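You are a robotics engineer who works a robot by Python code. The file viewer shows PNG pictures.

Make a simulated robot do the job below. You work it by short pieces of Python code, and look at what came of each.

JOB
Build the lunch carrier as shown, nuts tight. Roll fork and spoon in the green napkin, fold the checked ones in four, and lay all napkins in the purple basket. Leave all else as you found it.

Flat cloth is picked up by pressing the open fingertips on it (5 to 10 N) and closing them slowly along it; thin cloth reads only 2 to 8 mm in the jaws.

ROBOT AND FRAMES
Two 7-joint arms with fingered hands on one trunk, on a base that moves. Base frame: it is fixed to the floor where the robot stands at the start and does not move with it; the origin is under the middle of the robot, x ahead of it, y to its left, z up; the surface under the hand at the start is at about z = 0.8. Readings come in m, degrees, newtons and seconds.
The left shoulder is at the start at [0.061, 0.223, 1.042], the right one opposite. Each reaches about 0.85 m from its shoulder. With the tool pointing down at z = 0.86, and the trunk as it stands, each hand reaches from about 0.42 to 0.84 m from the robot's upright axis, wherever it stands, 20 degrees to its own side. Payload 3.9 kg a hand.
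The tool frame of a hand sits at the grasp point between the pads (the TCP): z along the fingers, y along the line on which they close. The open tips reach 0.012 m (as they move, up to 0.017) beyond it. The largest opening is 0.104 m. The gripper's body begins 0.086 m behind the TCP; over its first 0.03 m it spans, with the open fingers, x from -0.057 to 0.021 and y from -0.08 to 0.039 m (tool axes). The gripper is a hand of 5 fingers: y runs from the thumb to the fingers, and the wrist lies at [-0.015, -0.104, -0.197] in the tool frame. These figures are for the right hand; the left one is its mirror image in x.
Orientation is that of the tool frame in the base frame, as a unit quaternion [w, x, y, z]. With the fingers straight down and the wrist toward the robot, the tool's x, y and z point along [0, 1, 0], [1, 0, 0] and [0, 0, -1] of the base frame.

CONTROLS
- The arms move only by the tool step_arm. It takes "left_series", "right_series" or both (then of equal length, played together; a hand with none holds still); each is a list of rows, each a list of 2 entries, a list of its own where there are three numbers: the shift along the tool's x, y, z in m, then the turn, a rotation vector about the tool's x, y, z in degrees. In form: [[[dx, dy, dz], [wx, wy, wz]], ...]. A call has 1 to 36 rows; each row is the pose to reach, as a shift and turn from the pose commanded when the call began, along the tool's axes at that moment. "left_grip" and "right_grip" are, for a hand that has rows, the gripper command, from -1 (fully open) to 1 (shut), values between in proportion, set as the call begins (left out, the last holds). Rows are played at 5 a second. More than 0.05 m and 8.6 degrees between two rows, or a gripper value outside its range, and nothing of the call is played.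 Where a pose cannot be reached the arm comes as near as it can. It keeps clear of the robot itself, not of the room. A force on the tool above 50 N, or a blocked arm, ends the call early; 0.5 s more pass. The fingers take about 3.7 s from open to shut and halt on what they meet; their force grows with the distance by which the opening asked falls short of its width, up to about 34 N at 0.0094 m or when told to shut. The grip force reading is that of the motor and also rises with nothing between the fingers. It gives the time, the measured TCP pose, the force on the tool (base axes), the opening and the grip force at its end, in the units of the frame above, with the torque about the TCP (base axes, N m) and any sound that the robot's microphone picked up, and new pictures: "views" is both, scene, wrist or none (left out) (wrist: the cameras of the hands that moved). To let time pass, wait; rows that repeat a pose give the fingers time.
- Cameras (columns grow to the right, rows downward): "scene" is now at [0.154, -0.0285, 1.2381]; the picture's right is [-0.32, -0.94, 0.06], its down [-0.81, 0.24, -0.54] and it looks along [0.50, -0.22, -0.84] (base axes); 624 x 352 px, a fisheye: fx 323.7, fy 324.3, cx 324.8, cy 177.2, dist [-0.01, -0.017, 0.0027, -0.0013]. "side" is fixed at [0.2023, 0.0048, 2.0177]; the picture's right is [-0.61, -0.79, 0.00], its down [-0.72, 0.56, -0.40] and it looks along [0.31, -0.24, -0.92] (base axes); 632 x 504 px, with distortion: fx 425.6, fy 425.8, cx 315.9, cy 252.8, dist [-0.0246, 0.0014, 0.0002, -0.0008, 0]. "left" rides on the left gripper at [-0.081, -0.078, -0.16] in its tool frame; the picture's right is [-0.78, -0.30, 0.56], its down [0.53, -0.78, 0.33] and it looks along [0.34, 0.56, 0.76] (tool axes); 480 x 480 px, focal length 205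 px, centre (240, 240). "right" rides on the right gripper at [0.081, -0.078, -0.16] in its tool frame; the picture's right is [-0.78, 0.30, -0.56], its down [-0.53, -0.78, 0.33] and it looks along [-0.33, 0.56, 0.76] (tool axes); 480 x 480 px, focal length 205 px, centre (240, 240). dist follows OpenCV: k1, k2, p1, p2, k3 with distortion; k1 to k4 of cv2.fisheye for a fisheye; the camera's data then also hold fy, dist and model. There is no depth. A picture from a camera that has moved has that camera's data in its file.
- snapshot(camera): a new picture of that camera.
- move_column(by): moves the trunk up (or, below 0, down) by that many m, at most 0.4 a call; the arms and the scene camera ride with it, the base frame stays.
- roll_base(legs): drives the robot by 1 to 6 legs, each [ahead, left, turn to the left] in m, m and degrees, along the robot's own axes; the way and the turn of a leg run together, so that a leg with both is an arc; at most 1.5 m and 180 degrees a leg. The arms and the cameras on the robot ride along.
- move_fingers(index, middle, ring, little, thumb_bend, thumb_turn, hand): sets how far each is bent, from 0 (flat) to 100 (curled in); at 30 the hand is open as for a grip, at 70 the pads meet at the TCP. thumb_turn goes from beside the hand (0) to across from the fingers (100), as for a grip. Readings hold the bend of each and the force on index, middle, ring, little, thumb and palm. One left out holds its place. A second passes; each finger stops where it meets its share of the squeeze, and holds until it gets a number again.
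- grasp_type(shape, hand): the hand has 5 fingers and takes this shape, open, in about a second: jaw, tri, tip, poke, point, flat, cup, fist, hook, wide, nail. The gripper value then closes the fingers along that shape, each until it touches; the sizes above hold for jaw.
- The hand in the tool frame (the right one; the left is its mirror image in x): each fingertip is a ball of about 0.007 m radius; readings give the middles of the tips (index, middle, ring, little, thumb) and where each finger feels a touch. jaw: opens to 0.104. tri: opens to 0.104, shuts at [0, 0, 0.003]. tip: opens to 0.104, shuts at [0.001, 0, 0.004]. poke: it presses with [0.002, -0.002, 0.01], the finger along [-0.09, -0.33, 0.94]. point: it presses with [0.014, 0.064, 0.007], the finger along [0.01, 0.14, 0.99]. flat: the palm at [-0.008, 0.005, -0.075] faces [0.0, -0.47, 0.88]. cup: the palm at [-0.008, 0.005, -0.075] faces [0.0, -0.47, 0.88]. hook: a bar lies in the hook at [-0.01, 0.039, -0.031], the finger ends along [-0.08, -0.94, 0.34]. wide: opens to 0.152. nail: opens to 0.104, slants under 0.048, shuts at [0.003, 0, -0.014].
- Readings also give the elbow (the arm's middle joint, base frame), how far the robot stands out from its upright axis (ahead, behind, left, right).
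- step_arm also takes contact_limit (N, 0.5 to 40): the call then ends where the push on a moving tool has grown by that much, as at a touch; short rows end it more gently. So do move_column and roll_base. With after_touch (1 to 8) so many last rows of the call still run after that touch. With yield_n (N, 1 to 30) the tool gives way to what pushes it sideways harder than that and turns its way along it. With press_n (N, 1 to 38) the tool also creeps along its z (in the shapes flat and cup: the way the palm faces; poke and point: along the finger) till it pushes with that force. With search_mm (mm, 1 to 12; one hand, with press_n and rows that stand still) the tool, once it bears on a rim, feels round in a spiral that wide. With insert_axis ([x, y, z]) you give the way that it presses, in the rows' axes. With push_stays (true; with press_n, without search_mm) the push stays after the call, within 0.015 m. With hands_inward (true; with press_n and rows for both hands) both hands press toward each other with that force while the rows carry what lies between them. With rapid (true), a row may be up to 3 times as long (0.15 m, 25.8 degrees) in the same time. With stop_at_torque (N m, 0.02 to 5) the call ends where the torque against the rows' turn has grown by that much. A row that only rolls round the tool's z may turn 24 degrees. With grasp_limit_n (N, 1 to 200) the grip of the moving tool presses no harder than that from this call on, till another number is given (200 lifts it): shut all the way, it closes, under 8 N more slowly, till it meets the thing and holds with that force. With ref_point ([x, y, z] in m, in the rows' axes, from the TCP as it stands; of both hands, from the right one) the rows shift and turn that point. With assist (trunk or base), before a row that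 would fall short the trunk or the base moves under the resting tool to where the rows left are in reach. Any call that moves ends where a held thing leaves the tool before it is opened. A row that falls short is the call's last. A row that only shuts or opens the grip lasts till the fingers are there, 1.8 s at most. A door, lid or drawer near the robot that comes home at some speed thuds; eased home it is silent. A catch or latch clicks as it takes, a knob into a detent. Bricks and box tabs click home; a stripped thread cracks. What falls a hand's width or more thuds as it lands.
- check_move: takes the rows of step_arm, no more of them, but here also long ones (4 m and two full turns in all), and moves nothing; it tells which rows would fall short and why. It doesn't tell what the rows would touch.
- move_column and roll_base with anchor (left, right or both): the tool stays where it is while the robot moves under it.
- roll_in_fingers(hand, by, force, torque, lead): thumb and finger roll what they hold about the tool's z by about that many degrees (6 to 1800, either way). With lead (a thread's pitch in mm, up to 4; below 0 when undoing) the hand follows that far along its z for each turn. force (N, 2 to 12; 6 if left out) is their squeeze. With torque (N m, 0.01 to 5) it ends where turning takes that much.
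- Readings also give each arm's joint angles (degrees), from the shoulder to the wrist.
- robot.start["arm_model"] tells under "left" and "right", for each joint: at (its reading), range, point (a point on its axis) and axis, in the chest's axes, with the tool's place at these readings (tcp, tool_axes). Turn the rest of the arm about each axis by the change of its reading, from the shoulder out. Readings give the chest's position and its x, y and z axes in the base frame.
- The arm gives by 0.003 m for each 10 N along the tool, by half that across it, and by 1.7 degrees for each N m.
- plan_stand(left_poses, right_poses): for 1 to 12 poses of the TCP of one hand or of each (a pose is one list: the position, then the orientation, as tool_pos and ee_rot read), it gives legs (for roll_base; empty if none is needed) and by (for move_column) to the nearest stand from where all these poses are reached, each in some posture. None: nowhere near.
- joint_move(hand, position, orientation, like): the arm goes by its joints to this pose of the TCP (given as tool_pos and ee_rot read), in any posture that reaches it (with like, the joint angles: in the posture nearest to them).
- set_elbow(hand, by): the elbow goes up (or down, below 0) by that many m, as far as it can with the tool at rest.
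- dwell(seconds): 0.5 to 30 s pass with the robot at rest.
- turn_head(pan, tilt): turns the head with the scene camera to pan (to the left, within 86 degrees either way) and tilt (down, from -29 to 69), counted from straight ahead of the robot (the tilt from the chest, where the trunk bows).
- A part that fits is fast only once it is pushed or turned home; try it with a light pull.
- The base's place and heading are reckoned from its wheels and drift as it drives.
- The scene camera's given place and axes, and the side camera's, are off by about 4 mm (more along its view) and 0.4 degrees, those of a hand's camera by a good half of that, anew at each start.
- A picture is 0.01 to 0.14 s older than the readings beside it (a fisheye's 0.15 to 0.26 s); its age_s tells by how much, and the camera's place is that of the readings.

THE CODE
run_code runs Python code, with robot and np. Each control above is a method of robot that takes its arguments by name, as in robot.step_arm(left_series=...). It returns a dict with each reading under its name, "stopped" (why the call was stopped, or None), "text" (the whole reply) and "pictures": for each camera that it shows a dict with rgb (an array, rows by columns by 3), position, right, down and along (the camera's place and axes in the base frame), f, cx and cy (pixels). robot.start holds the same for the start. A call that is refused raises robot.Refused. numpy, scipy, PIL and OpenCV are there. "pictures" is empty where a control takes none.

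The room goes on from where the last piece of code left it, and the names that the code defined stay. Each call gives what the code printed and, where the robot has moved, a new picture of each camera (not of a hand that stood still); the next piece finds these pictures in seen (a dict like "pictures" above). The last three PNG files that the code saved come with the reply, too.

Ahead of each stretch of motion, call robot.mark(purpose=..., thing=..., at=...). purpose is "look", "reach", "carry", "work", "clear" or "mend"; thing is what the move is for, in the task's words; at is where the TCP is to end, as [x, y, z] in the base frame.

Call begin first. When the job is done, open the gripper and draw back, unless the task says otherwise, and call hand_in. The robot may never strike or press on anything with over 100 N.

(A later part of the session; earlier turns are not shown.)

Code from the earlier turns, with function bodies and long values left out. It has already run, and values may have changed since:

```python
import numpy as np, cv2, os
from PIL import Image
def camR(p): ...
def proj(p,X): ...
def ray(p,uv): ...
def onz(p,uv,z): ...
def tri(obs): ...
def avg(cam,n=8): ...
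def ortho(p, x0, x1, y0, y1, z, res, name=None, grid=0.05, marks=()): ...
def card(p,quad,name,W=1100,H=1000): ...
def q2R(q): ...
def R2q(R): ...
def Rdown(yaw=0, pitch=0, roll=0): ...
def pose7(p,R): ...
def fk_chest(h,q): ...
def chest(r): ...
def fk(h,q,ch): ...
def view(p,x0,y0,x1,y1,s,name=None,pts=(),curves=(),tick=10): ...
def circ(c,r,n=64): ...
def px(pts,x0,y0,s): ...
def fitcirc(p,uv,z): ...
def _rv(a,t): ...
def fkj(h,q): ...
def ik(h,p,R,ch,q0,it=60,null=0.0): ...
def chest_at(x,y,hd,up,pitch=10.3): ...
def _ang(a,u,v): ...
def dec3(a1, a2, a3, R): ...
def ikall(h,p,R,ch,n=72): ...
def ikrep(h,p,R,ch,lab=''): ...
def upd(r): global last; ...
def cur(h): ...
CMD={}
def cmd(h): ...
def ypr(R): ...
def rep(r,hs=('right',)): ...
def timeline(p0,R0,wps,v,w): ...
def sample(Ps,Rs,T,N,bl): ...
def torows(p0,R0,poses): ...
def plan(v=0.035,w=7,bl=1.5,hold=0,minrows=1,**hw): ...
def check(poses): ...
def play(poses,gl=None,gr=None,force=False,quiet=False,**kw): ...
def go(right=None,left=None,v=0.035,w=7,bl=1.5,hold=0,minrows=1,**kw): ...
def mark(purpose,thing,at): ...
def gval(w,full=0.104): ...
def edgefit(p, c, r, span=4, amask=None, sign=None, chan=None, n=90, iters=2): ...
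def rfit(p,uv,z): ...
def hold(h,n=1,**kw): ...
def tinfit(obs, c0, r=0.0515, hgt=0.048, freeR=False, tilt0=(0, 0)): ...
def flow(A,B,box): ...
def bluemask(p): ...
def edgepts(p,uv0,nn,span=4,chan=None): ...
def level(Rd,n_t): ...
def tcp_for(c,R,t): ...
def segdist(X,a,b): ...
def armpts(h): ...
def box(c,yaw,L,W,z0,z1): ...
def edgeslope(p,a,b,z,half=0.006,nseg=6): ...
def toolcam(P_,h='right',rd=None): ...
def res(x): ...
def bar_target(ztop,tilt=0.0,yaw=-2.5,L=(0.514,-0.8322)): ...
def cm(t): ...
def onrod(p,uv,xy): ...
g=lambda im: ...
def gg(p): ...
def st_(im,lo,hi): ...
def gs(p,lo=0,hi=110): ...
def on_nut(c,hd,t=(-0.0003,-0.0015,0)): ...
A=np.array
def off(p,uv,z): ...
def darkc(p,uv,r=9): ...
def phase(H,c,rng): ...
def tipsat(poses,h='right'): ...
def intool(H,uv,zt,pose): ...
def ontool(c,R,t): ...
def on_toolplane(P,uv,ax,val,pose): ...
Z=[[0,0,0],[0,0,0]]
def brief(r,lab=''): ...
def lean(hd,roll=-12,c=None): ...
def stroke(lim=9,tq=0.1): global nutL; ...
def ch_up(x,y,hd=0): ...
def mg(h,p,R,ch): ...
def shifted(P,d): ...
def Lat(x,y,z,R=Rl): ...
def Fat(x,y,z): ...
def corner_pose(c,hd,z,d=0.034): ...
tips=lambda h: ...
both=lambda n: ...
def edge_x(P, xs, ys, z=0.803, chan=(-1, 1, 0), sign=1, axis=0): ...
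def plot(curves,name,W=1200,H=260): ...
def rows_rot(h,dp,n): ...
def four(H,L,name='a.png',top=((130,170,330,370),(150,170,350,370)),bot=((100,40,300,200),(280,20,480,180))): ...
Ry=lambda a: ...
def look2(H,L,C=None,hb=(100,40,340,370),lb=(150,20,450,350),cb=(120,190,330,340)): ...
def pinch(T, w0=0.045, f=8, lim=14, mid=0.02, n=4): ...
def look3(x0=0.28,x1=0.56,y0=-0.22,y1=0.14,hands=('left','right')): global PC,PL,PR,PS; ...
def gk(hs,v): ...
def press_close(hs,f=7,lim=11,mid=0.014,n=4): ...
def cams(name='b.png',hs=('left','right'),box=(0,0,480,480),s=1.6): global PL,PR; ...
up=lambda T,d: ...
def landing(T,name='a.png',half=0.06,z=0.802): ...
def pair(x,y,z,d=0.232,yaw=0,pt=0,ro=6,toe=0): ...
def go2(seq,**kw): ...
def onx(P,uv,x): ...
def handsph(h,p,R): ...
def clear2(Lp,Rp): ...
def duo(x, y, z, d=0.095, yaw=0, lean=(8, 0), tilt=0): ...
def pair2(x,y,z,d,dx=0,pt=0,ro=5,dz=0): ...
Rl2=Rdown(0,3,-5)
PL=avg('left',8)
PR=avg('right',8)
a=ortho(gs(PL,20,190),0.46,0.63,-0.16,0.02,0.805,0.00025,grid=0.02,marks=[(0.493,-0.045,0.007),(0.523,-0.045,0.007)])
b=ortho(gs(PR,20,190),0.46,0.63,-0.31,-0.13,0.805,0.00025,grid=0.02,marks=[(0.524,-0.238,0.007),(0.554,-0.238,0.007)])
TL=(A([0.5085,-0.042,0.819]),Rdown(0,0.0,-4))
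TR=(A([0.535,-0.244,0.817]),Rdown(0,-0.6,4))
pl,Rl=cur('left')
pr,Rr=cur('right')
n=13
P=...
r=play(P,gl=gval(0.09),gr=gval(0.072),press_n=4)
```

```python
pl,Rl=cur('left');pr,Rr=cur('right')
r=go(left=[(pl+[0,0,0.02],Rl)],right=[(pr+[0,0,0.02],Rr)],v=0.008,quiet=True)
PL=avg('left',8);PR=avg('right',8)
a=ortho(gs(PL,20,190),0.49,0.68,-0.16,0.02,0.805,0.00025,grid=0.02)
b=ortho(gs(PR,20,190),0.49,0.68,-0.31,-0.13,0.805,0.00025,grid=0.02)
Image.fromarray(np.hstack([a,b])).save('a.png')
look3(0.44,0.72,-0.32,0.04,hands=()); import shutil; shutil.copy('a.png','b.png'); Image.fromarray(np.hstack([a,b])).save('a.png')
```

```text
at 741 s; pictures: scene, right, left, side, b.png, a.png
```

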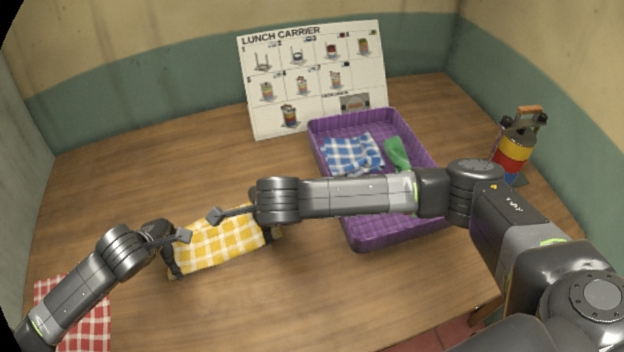

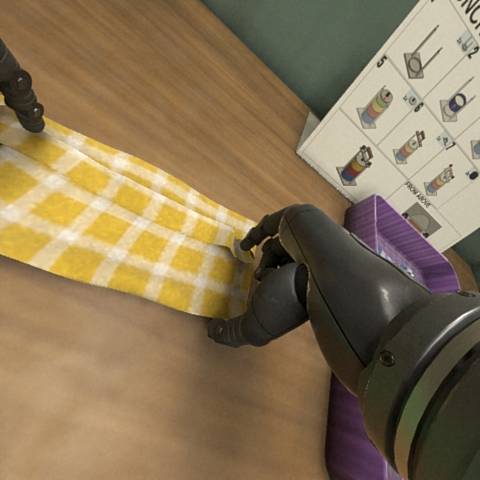

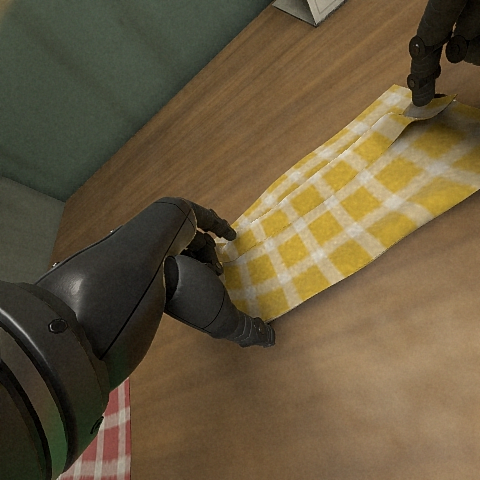

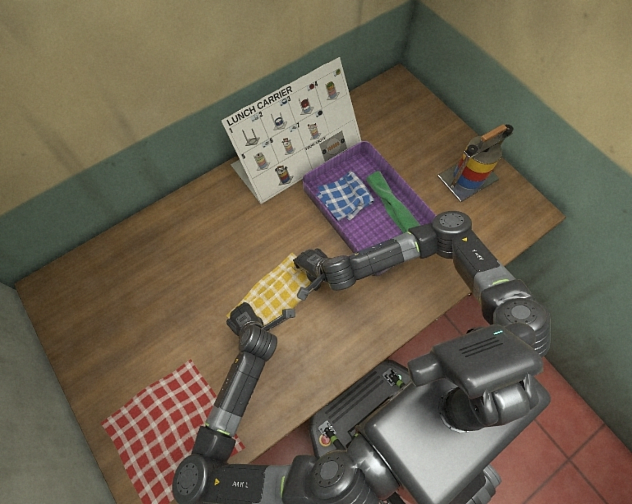

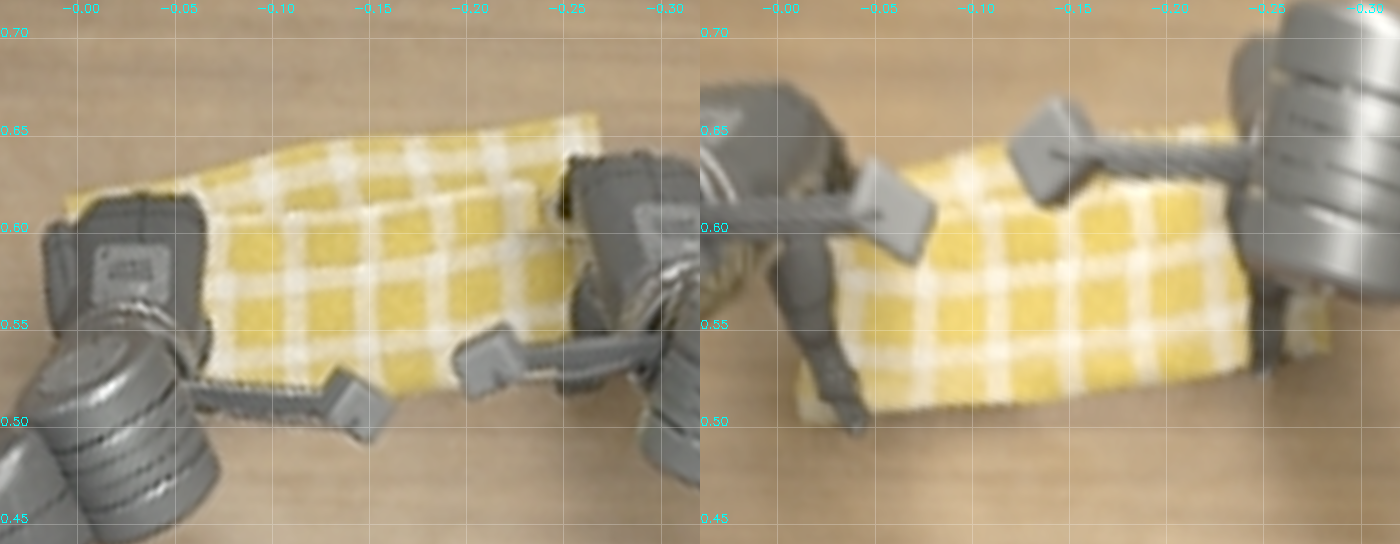

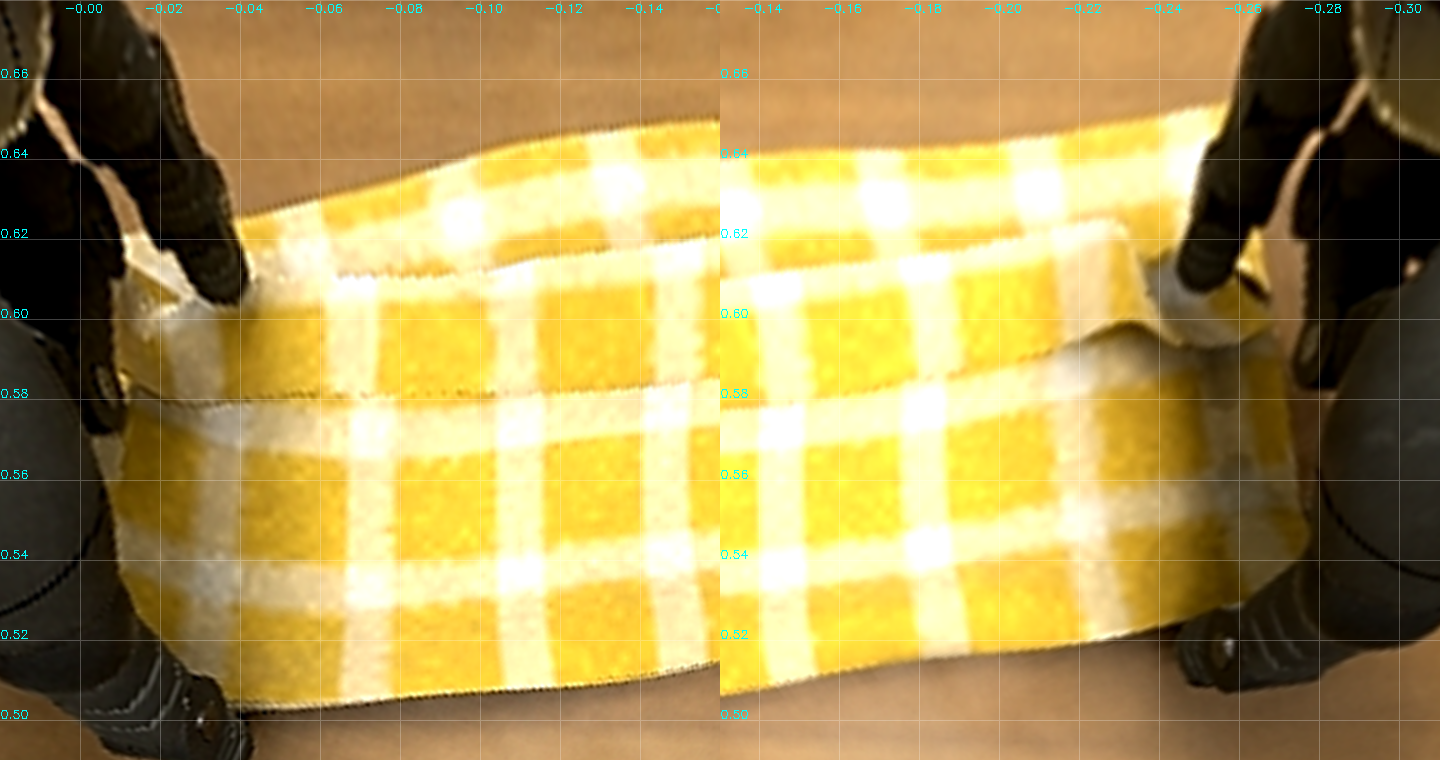

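```python
TL=(A([0.545,-0.045,0.819]),Rdown(4,3.6,-4));TR=(A([0.565,-0.236,0.816]),Rdown(7,3.6,4))
r=go(left=[up(TL,0.018)],right=[up(TR,0.019)],v=0.02,minrows=13,gl=gval(0.021),gr=gval(0.016),quiet=True)
r=go(left=[TL],right=[TR],v=0.005,gl=gval(0.027),gr=gval(0.022),quiet=True)
r=upd(robot.step_arm(left_series=[Z]*4,right_series=[Z]*4,press_n=4)); CMD.clear(); rep(r,('left','right'))
print(r['left_fingertips'][0],r['left_fingertips'][4],r['right_fingertips'][0],r['right_fingertips'][4])
cams('a.png',box=(60,150,300,390),s=3.2)
```

```text
t 746.4 stopped: None
   * left_mean force : [-0.01, 0.19, 2.53]
   * right_mean force : [-0.7, -0.86, 2.73]
   * left joints allow a turn about the tool's z of : [230.0, -60.0]
   * right joints allow a turn about the tool's z of : [130.0, -50.0]
  left [0.5446, -0.0452, 0.8138] ypr [ 4.1  3.1 -4. ] F [-0.2, 0.4, 4.0] M [-0.03, 0.14, -0.01] w 0.0257 gf 0.2
     ff [0.0, 0.0, 0.1, 0.0, 0.0, 0.1] q [39.0, 43.9, -64.4, 112.7, 16.0, -71.5, 72.0] elb [0.265, 0.23, 1.014]
  right [0.5657, -0.2365, 0.8134] ypr [6.8 3.1 3.8] F [-1.0, -1.1, 3.9] M [0.06, -0.02, 0.03] w 0.0207 gf 0.1
     ff [0.0, 0.0, 0.0, 0.1, 0.1, 0.0] q [57.0, 26.8, -84.4, 100.6, 20.7, -68.8, 76.5] elb [0.352, -0.561, 1.038]
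[-0.0001, 0.0204, 0.0035] [0.0014, -0.0214, 0.0031] [0.0003, 0.0173, 0.0041] [-0.0001, -0.0196, 0.0033]
at 746 s; pictures: scene, right, left, side, a.png
```

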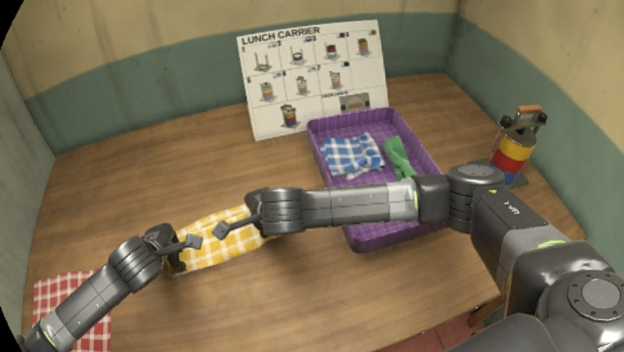

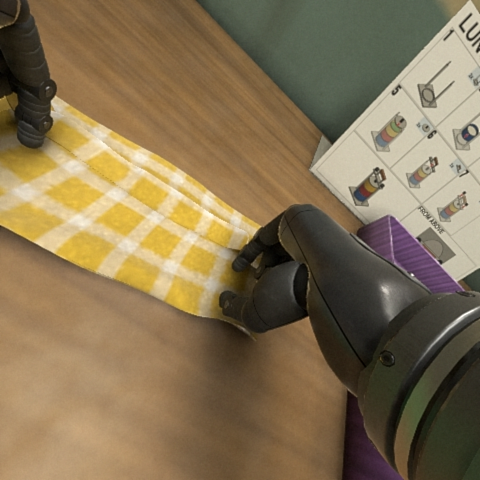

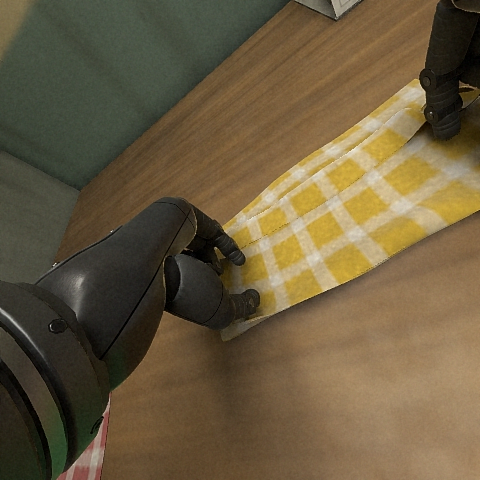

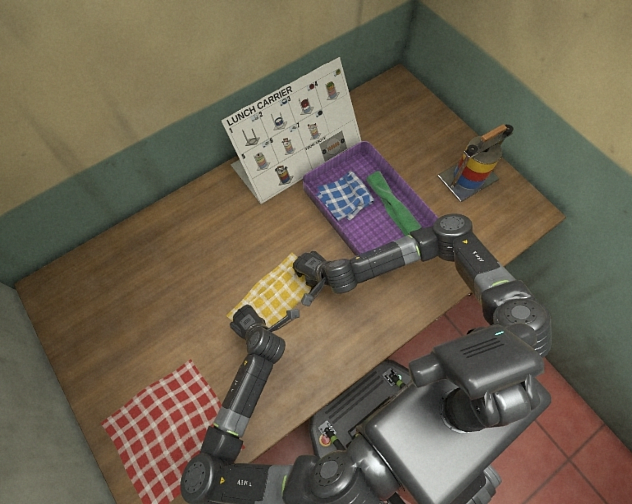

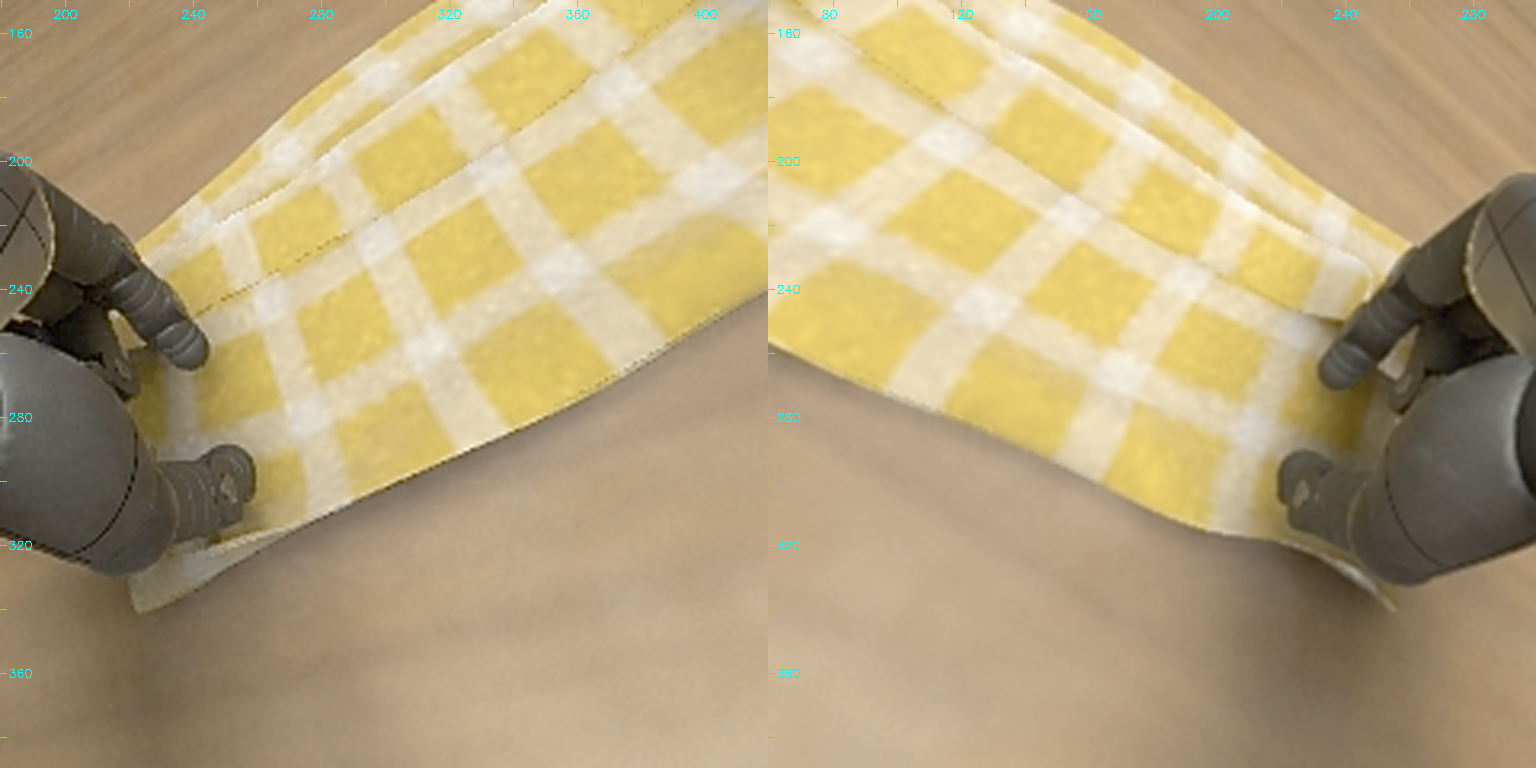

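```python
pl,Rl=cur('left');pr,Rr=cur('right')
n=14
def pf(i): 
    d=0.04+0.068*min(1,(i+1)/12); return np.degrees(np.arcsin(0.0023/d))
P={'left':[(pl+[-0.004*(i+1)/n,0,0],Rdown(4,pf(i),-4)) for i in range(n)],'right':[(pr+[-0.026*(i+1)/n,0,0],Rdown(6,pf(i),4)) for i in range(n)]}
r=play(P,gl=gval(0.096),gr=gval(0.096),press_n=4)
print(r['left_fingertips'][0],r['left_fingertips'][4],r['right_fingertips'][0],r['right_fingertips'][4])
cams('c.png',box=(0,110,320,430),s=2.4)
```

```text
t 749.8 stopped: None
   * left joints allow a turn about the tool's z of : [220.0, -60.0]
   * right joints allow a turn about the tool's z of : [120.0, -60.0]
  left [0.5413, -0.0452, 0.8115] ypr [ 4.1  1.  -3.8] F [0.1, 0.1, 2.6] M [-0.02, 0.19, 0.0] w 0.0909 gf 0.0
     ff [0.0, 0.0, 0.1, 0.1, 0.1, 0.1] q [39.4, 43.7, -64.2, 112.3, 18.6, -72.3, 70.9] elb [0.267, 0.229, 1.015]
  right [0.5398, -0.2362, 0.8112] ypr [6.  1.3 4.1] F [0.2, -0.7, 2.5] M [0.09, 0.05, 0.02] w 0.0901 gf 0.0
     ff [0.0, 0.0, 0.0, 0.1, 0.0, 0.0] q [55.3, 27.7, -84.2, 104.8, 20.3, -72.2, 78.2] elb [0.345, -0.565, 1.031]
[-0.0004, 0.0542, 0.004] [-0.0005, -0.0539, 0.0022] [0.0, 0.0545, 0.0035] [0.0013, -0.0557, 0.0009]
at 750 s; pictures: scene, right, left, side, c.png
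```

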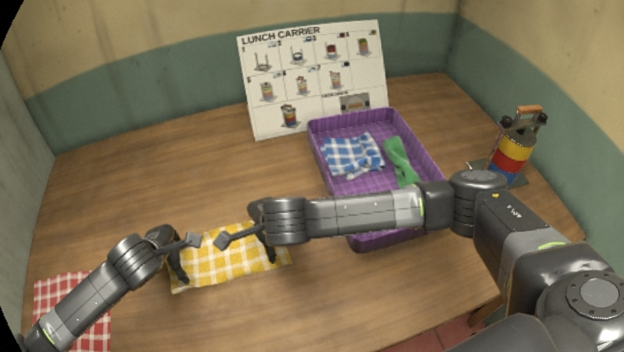

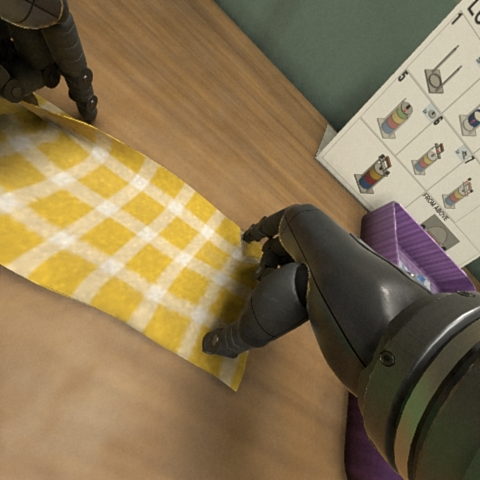

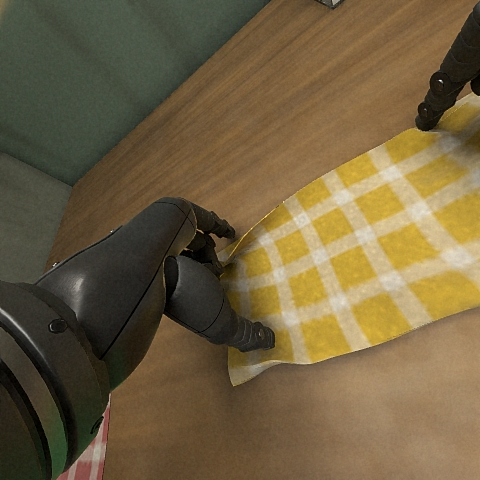

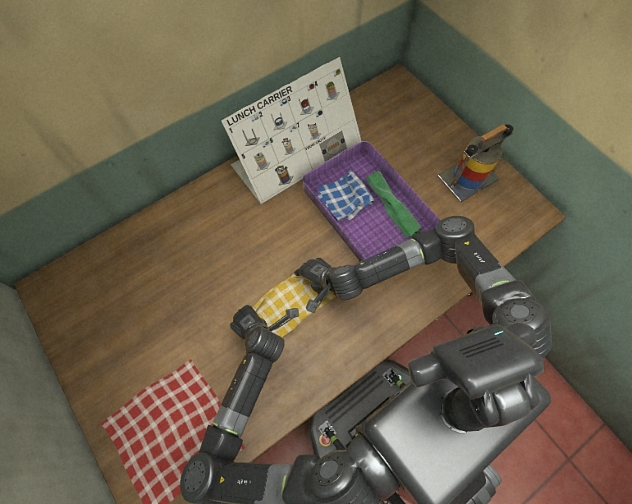

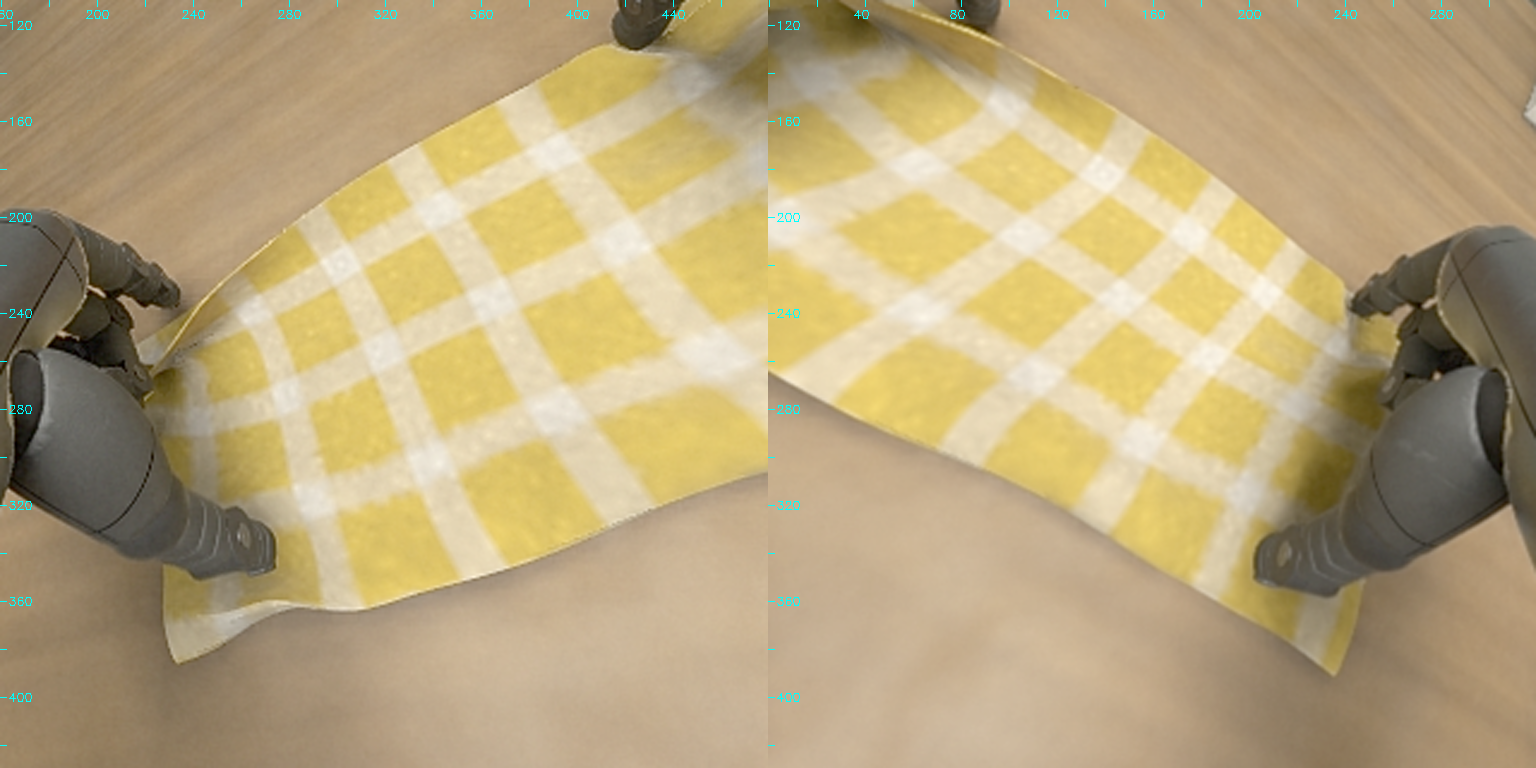

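```python
PL=avg('left',10);PR=avg('right',10);PC=avg('scene',8)
Image.fromarray(np.hstack([view(gs(PL,0,170),190,180,310,320,6),view(gs(PR,0,190),0,70,120,210,6)])).save('a.png')
view(gg(PC),140,200,310,310,7,'b.png');
```

```text
at 753 s; pictures: a.png, b.png
```

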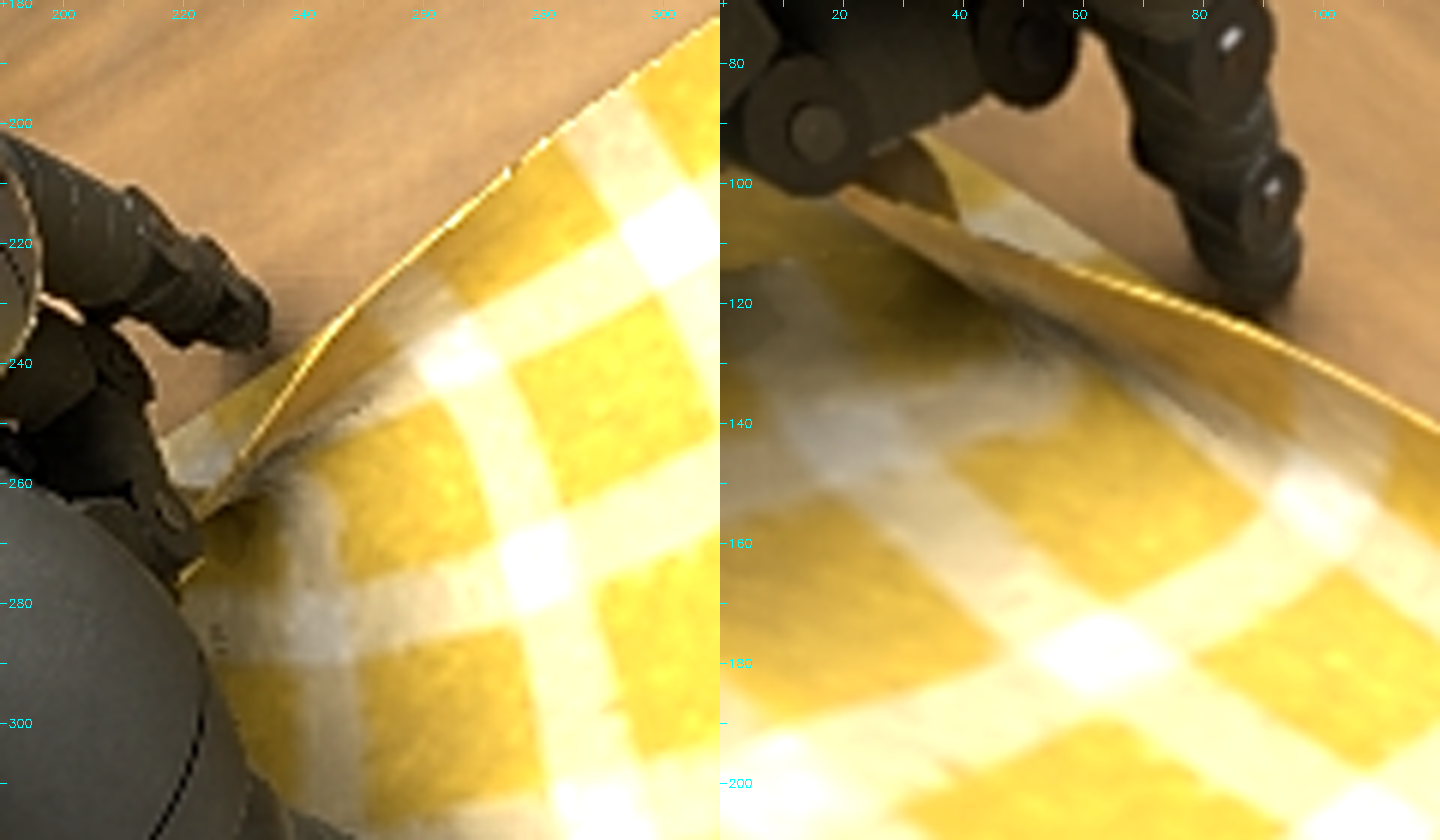

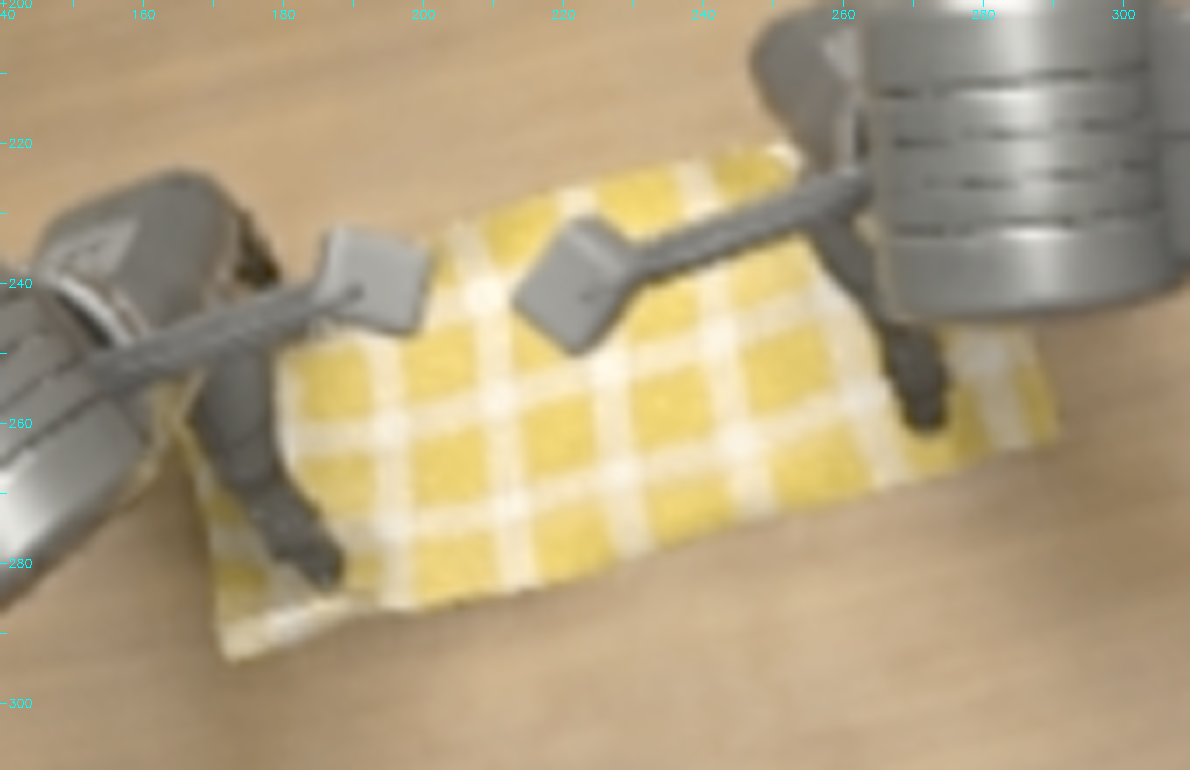

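```python
CMD.clear();pl,Rl=cur('left');R6=Rdown(2,6,-4)
r=go(left=[(pl+[0.004,0.004,0.016],R6,0.008),(A([0.583,-0.022,0.826]),R6),(A([0.603,-0.02,0.8215]),R6),(A([0.655,-0.02,0.8205]),R6),(A([0.672,-0.02,0.845]),R6)],v=0.01,w=3)
PL=avg('left',6);PR=avg('right',6);PC=avg('scene',8)
Image.fromarray(np.hstack([view(gs(PL,0,170),200,280,440,480,3.5),view(gs(PR,0,190),0,70,280,270,3.5)])).save('a.png')
view(gg(PC),140,200,310,310,7,'b.png');
```

```text
t 759.2 stopped: None
   * left joints allow a turn about the tool's z of : [120.0, -130.0]
  left [0.6722, -0.0202, 0.8439] ypr [ 1.8  6.1 -4.2] F [0.4, 0.1, -0.2] M [-0.05, 0.05, -0.01] w 0.0936 gf 0.1
     ff [0.0, 0.0, 0.1, 0.0, 0.0, 0.0] q [50.9, 37.9, -62.0, 89.8, 27.3, -59.4, 56.7] elb [0.317, 0.203, 1.037]
at 760 s; pictures: scene, left, side, a.png, b.png
```

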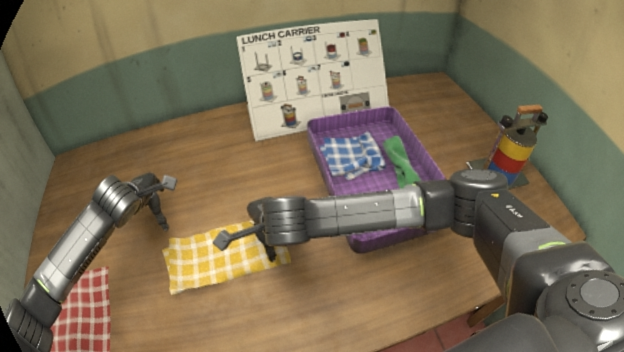

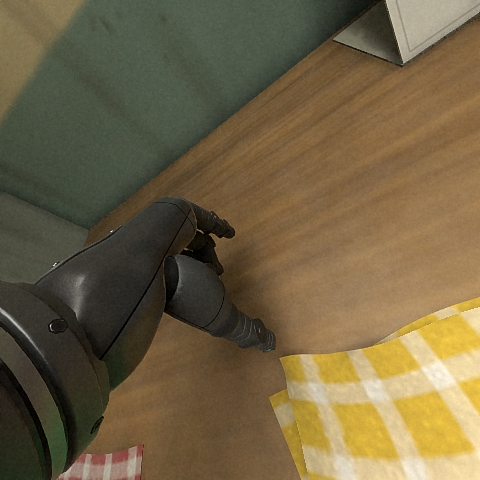

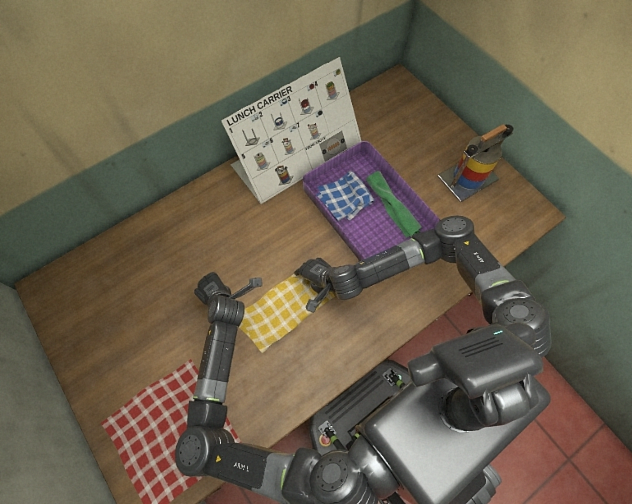

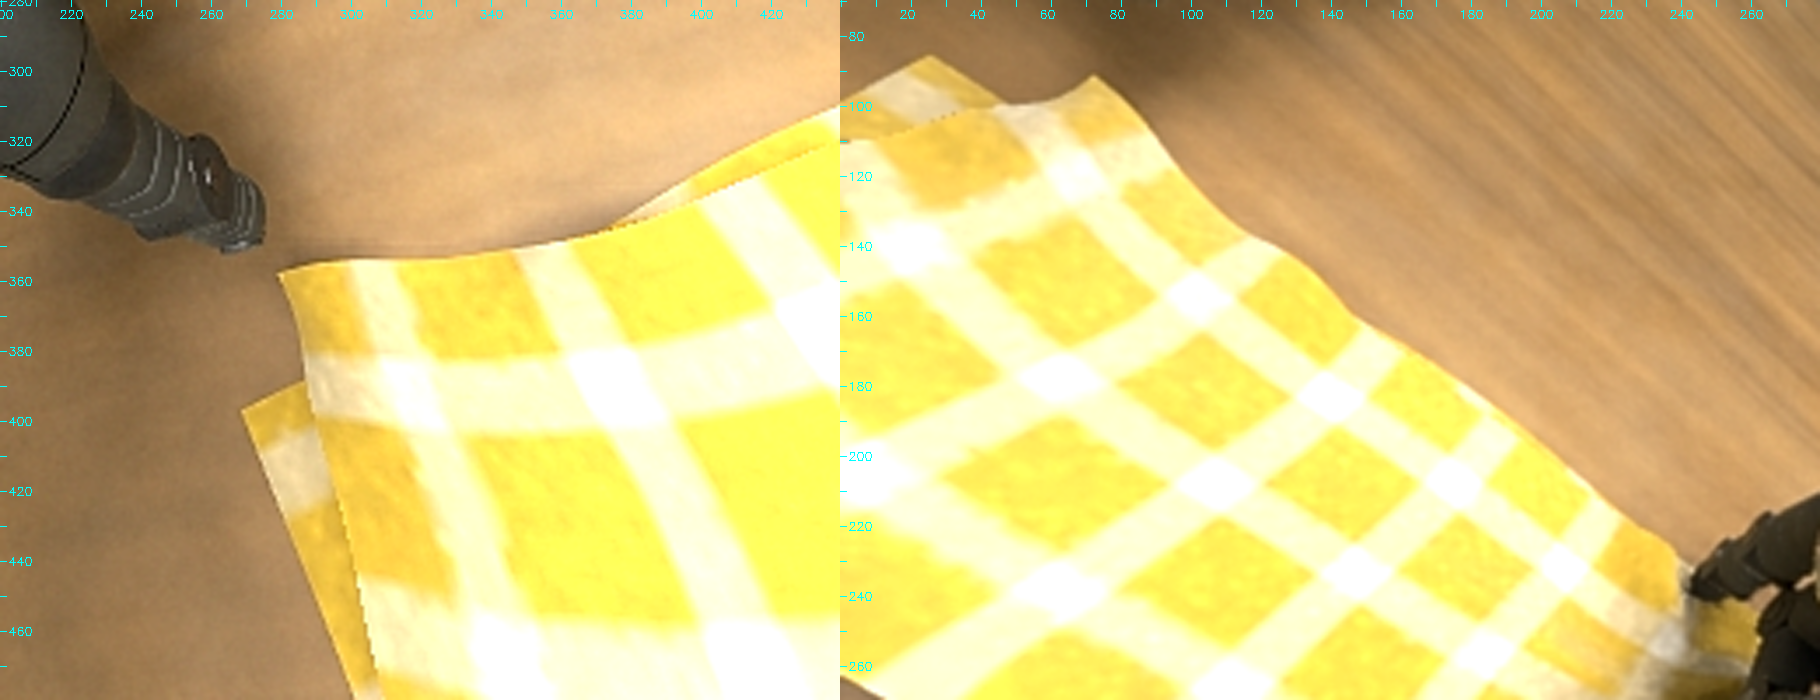

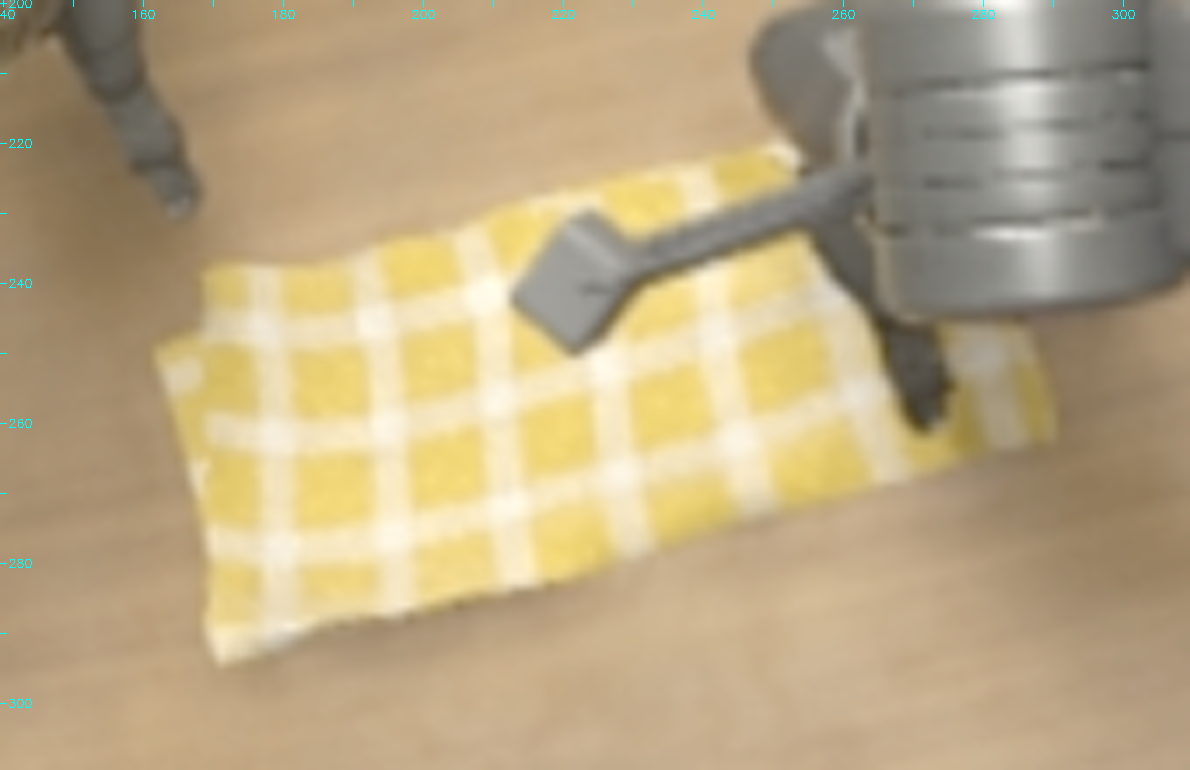

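```python
pr,Rr=cur('right')
mark('reach','yellow checked napkin',[0.575,-0.135,0.84])
r=go(right=[(pr+[0.003,-0.003,0.015],Rr,0.008),(A([0.575,-0.25,0.865]),Rdown(15,-1,3))],left=[(A([0.62,-0.015,0.872]),Rdown(-15,2,-2))],v=0.018,w=4,quiet=True)
PL=avg('left',8);PR=avg('right',8);PS=avg('side',8);PC=avg('scene',8)
kw=dict(x0=0.43,x1=0.65,y0=-0.32,y1=0.03,z=0.805,res=0.0004)
Image.fromarray(np.vstack([np.hstack([ortho(gs(PL,10,180),**kw),ortho(gs(PR,10,190),**kw)]),np.hstack([ortho(gg(shifted(PS,[-0.003,-0.007,0])),**kw),ortho(gg(shifted(PC,[0,-0.013,0])),**kw)])])).save('a.png')
```

```text
at 762 s; pictures: scene, right, left, side, a.png
```

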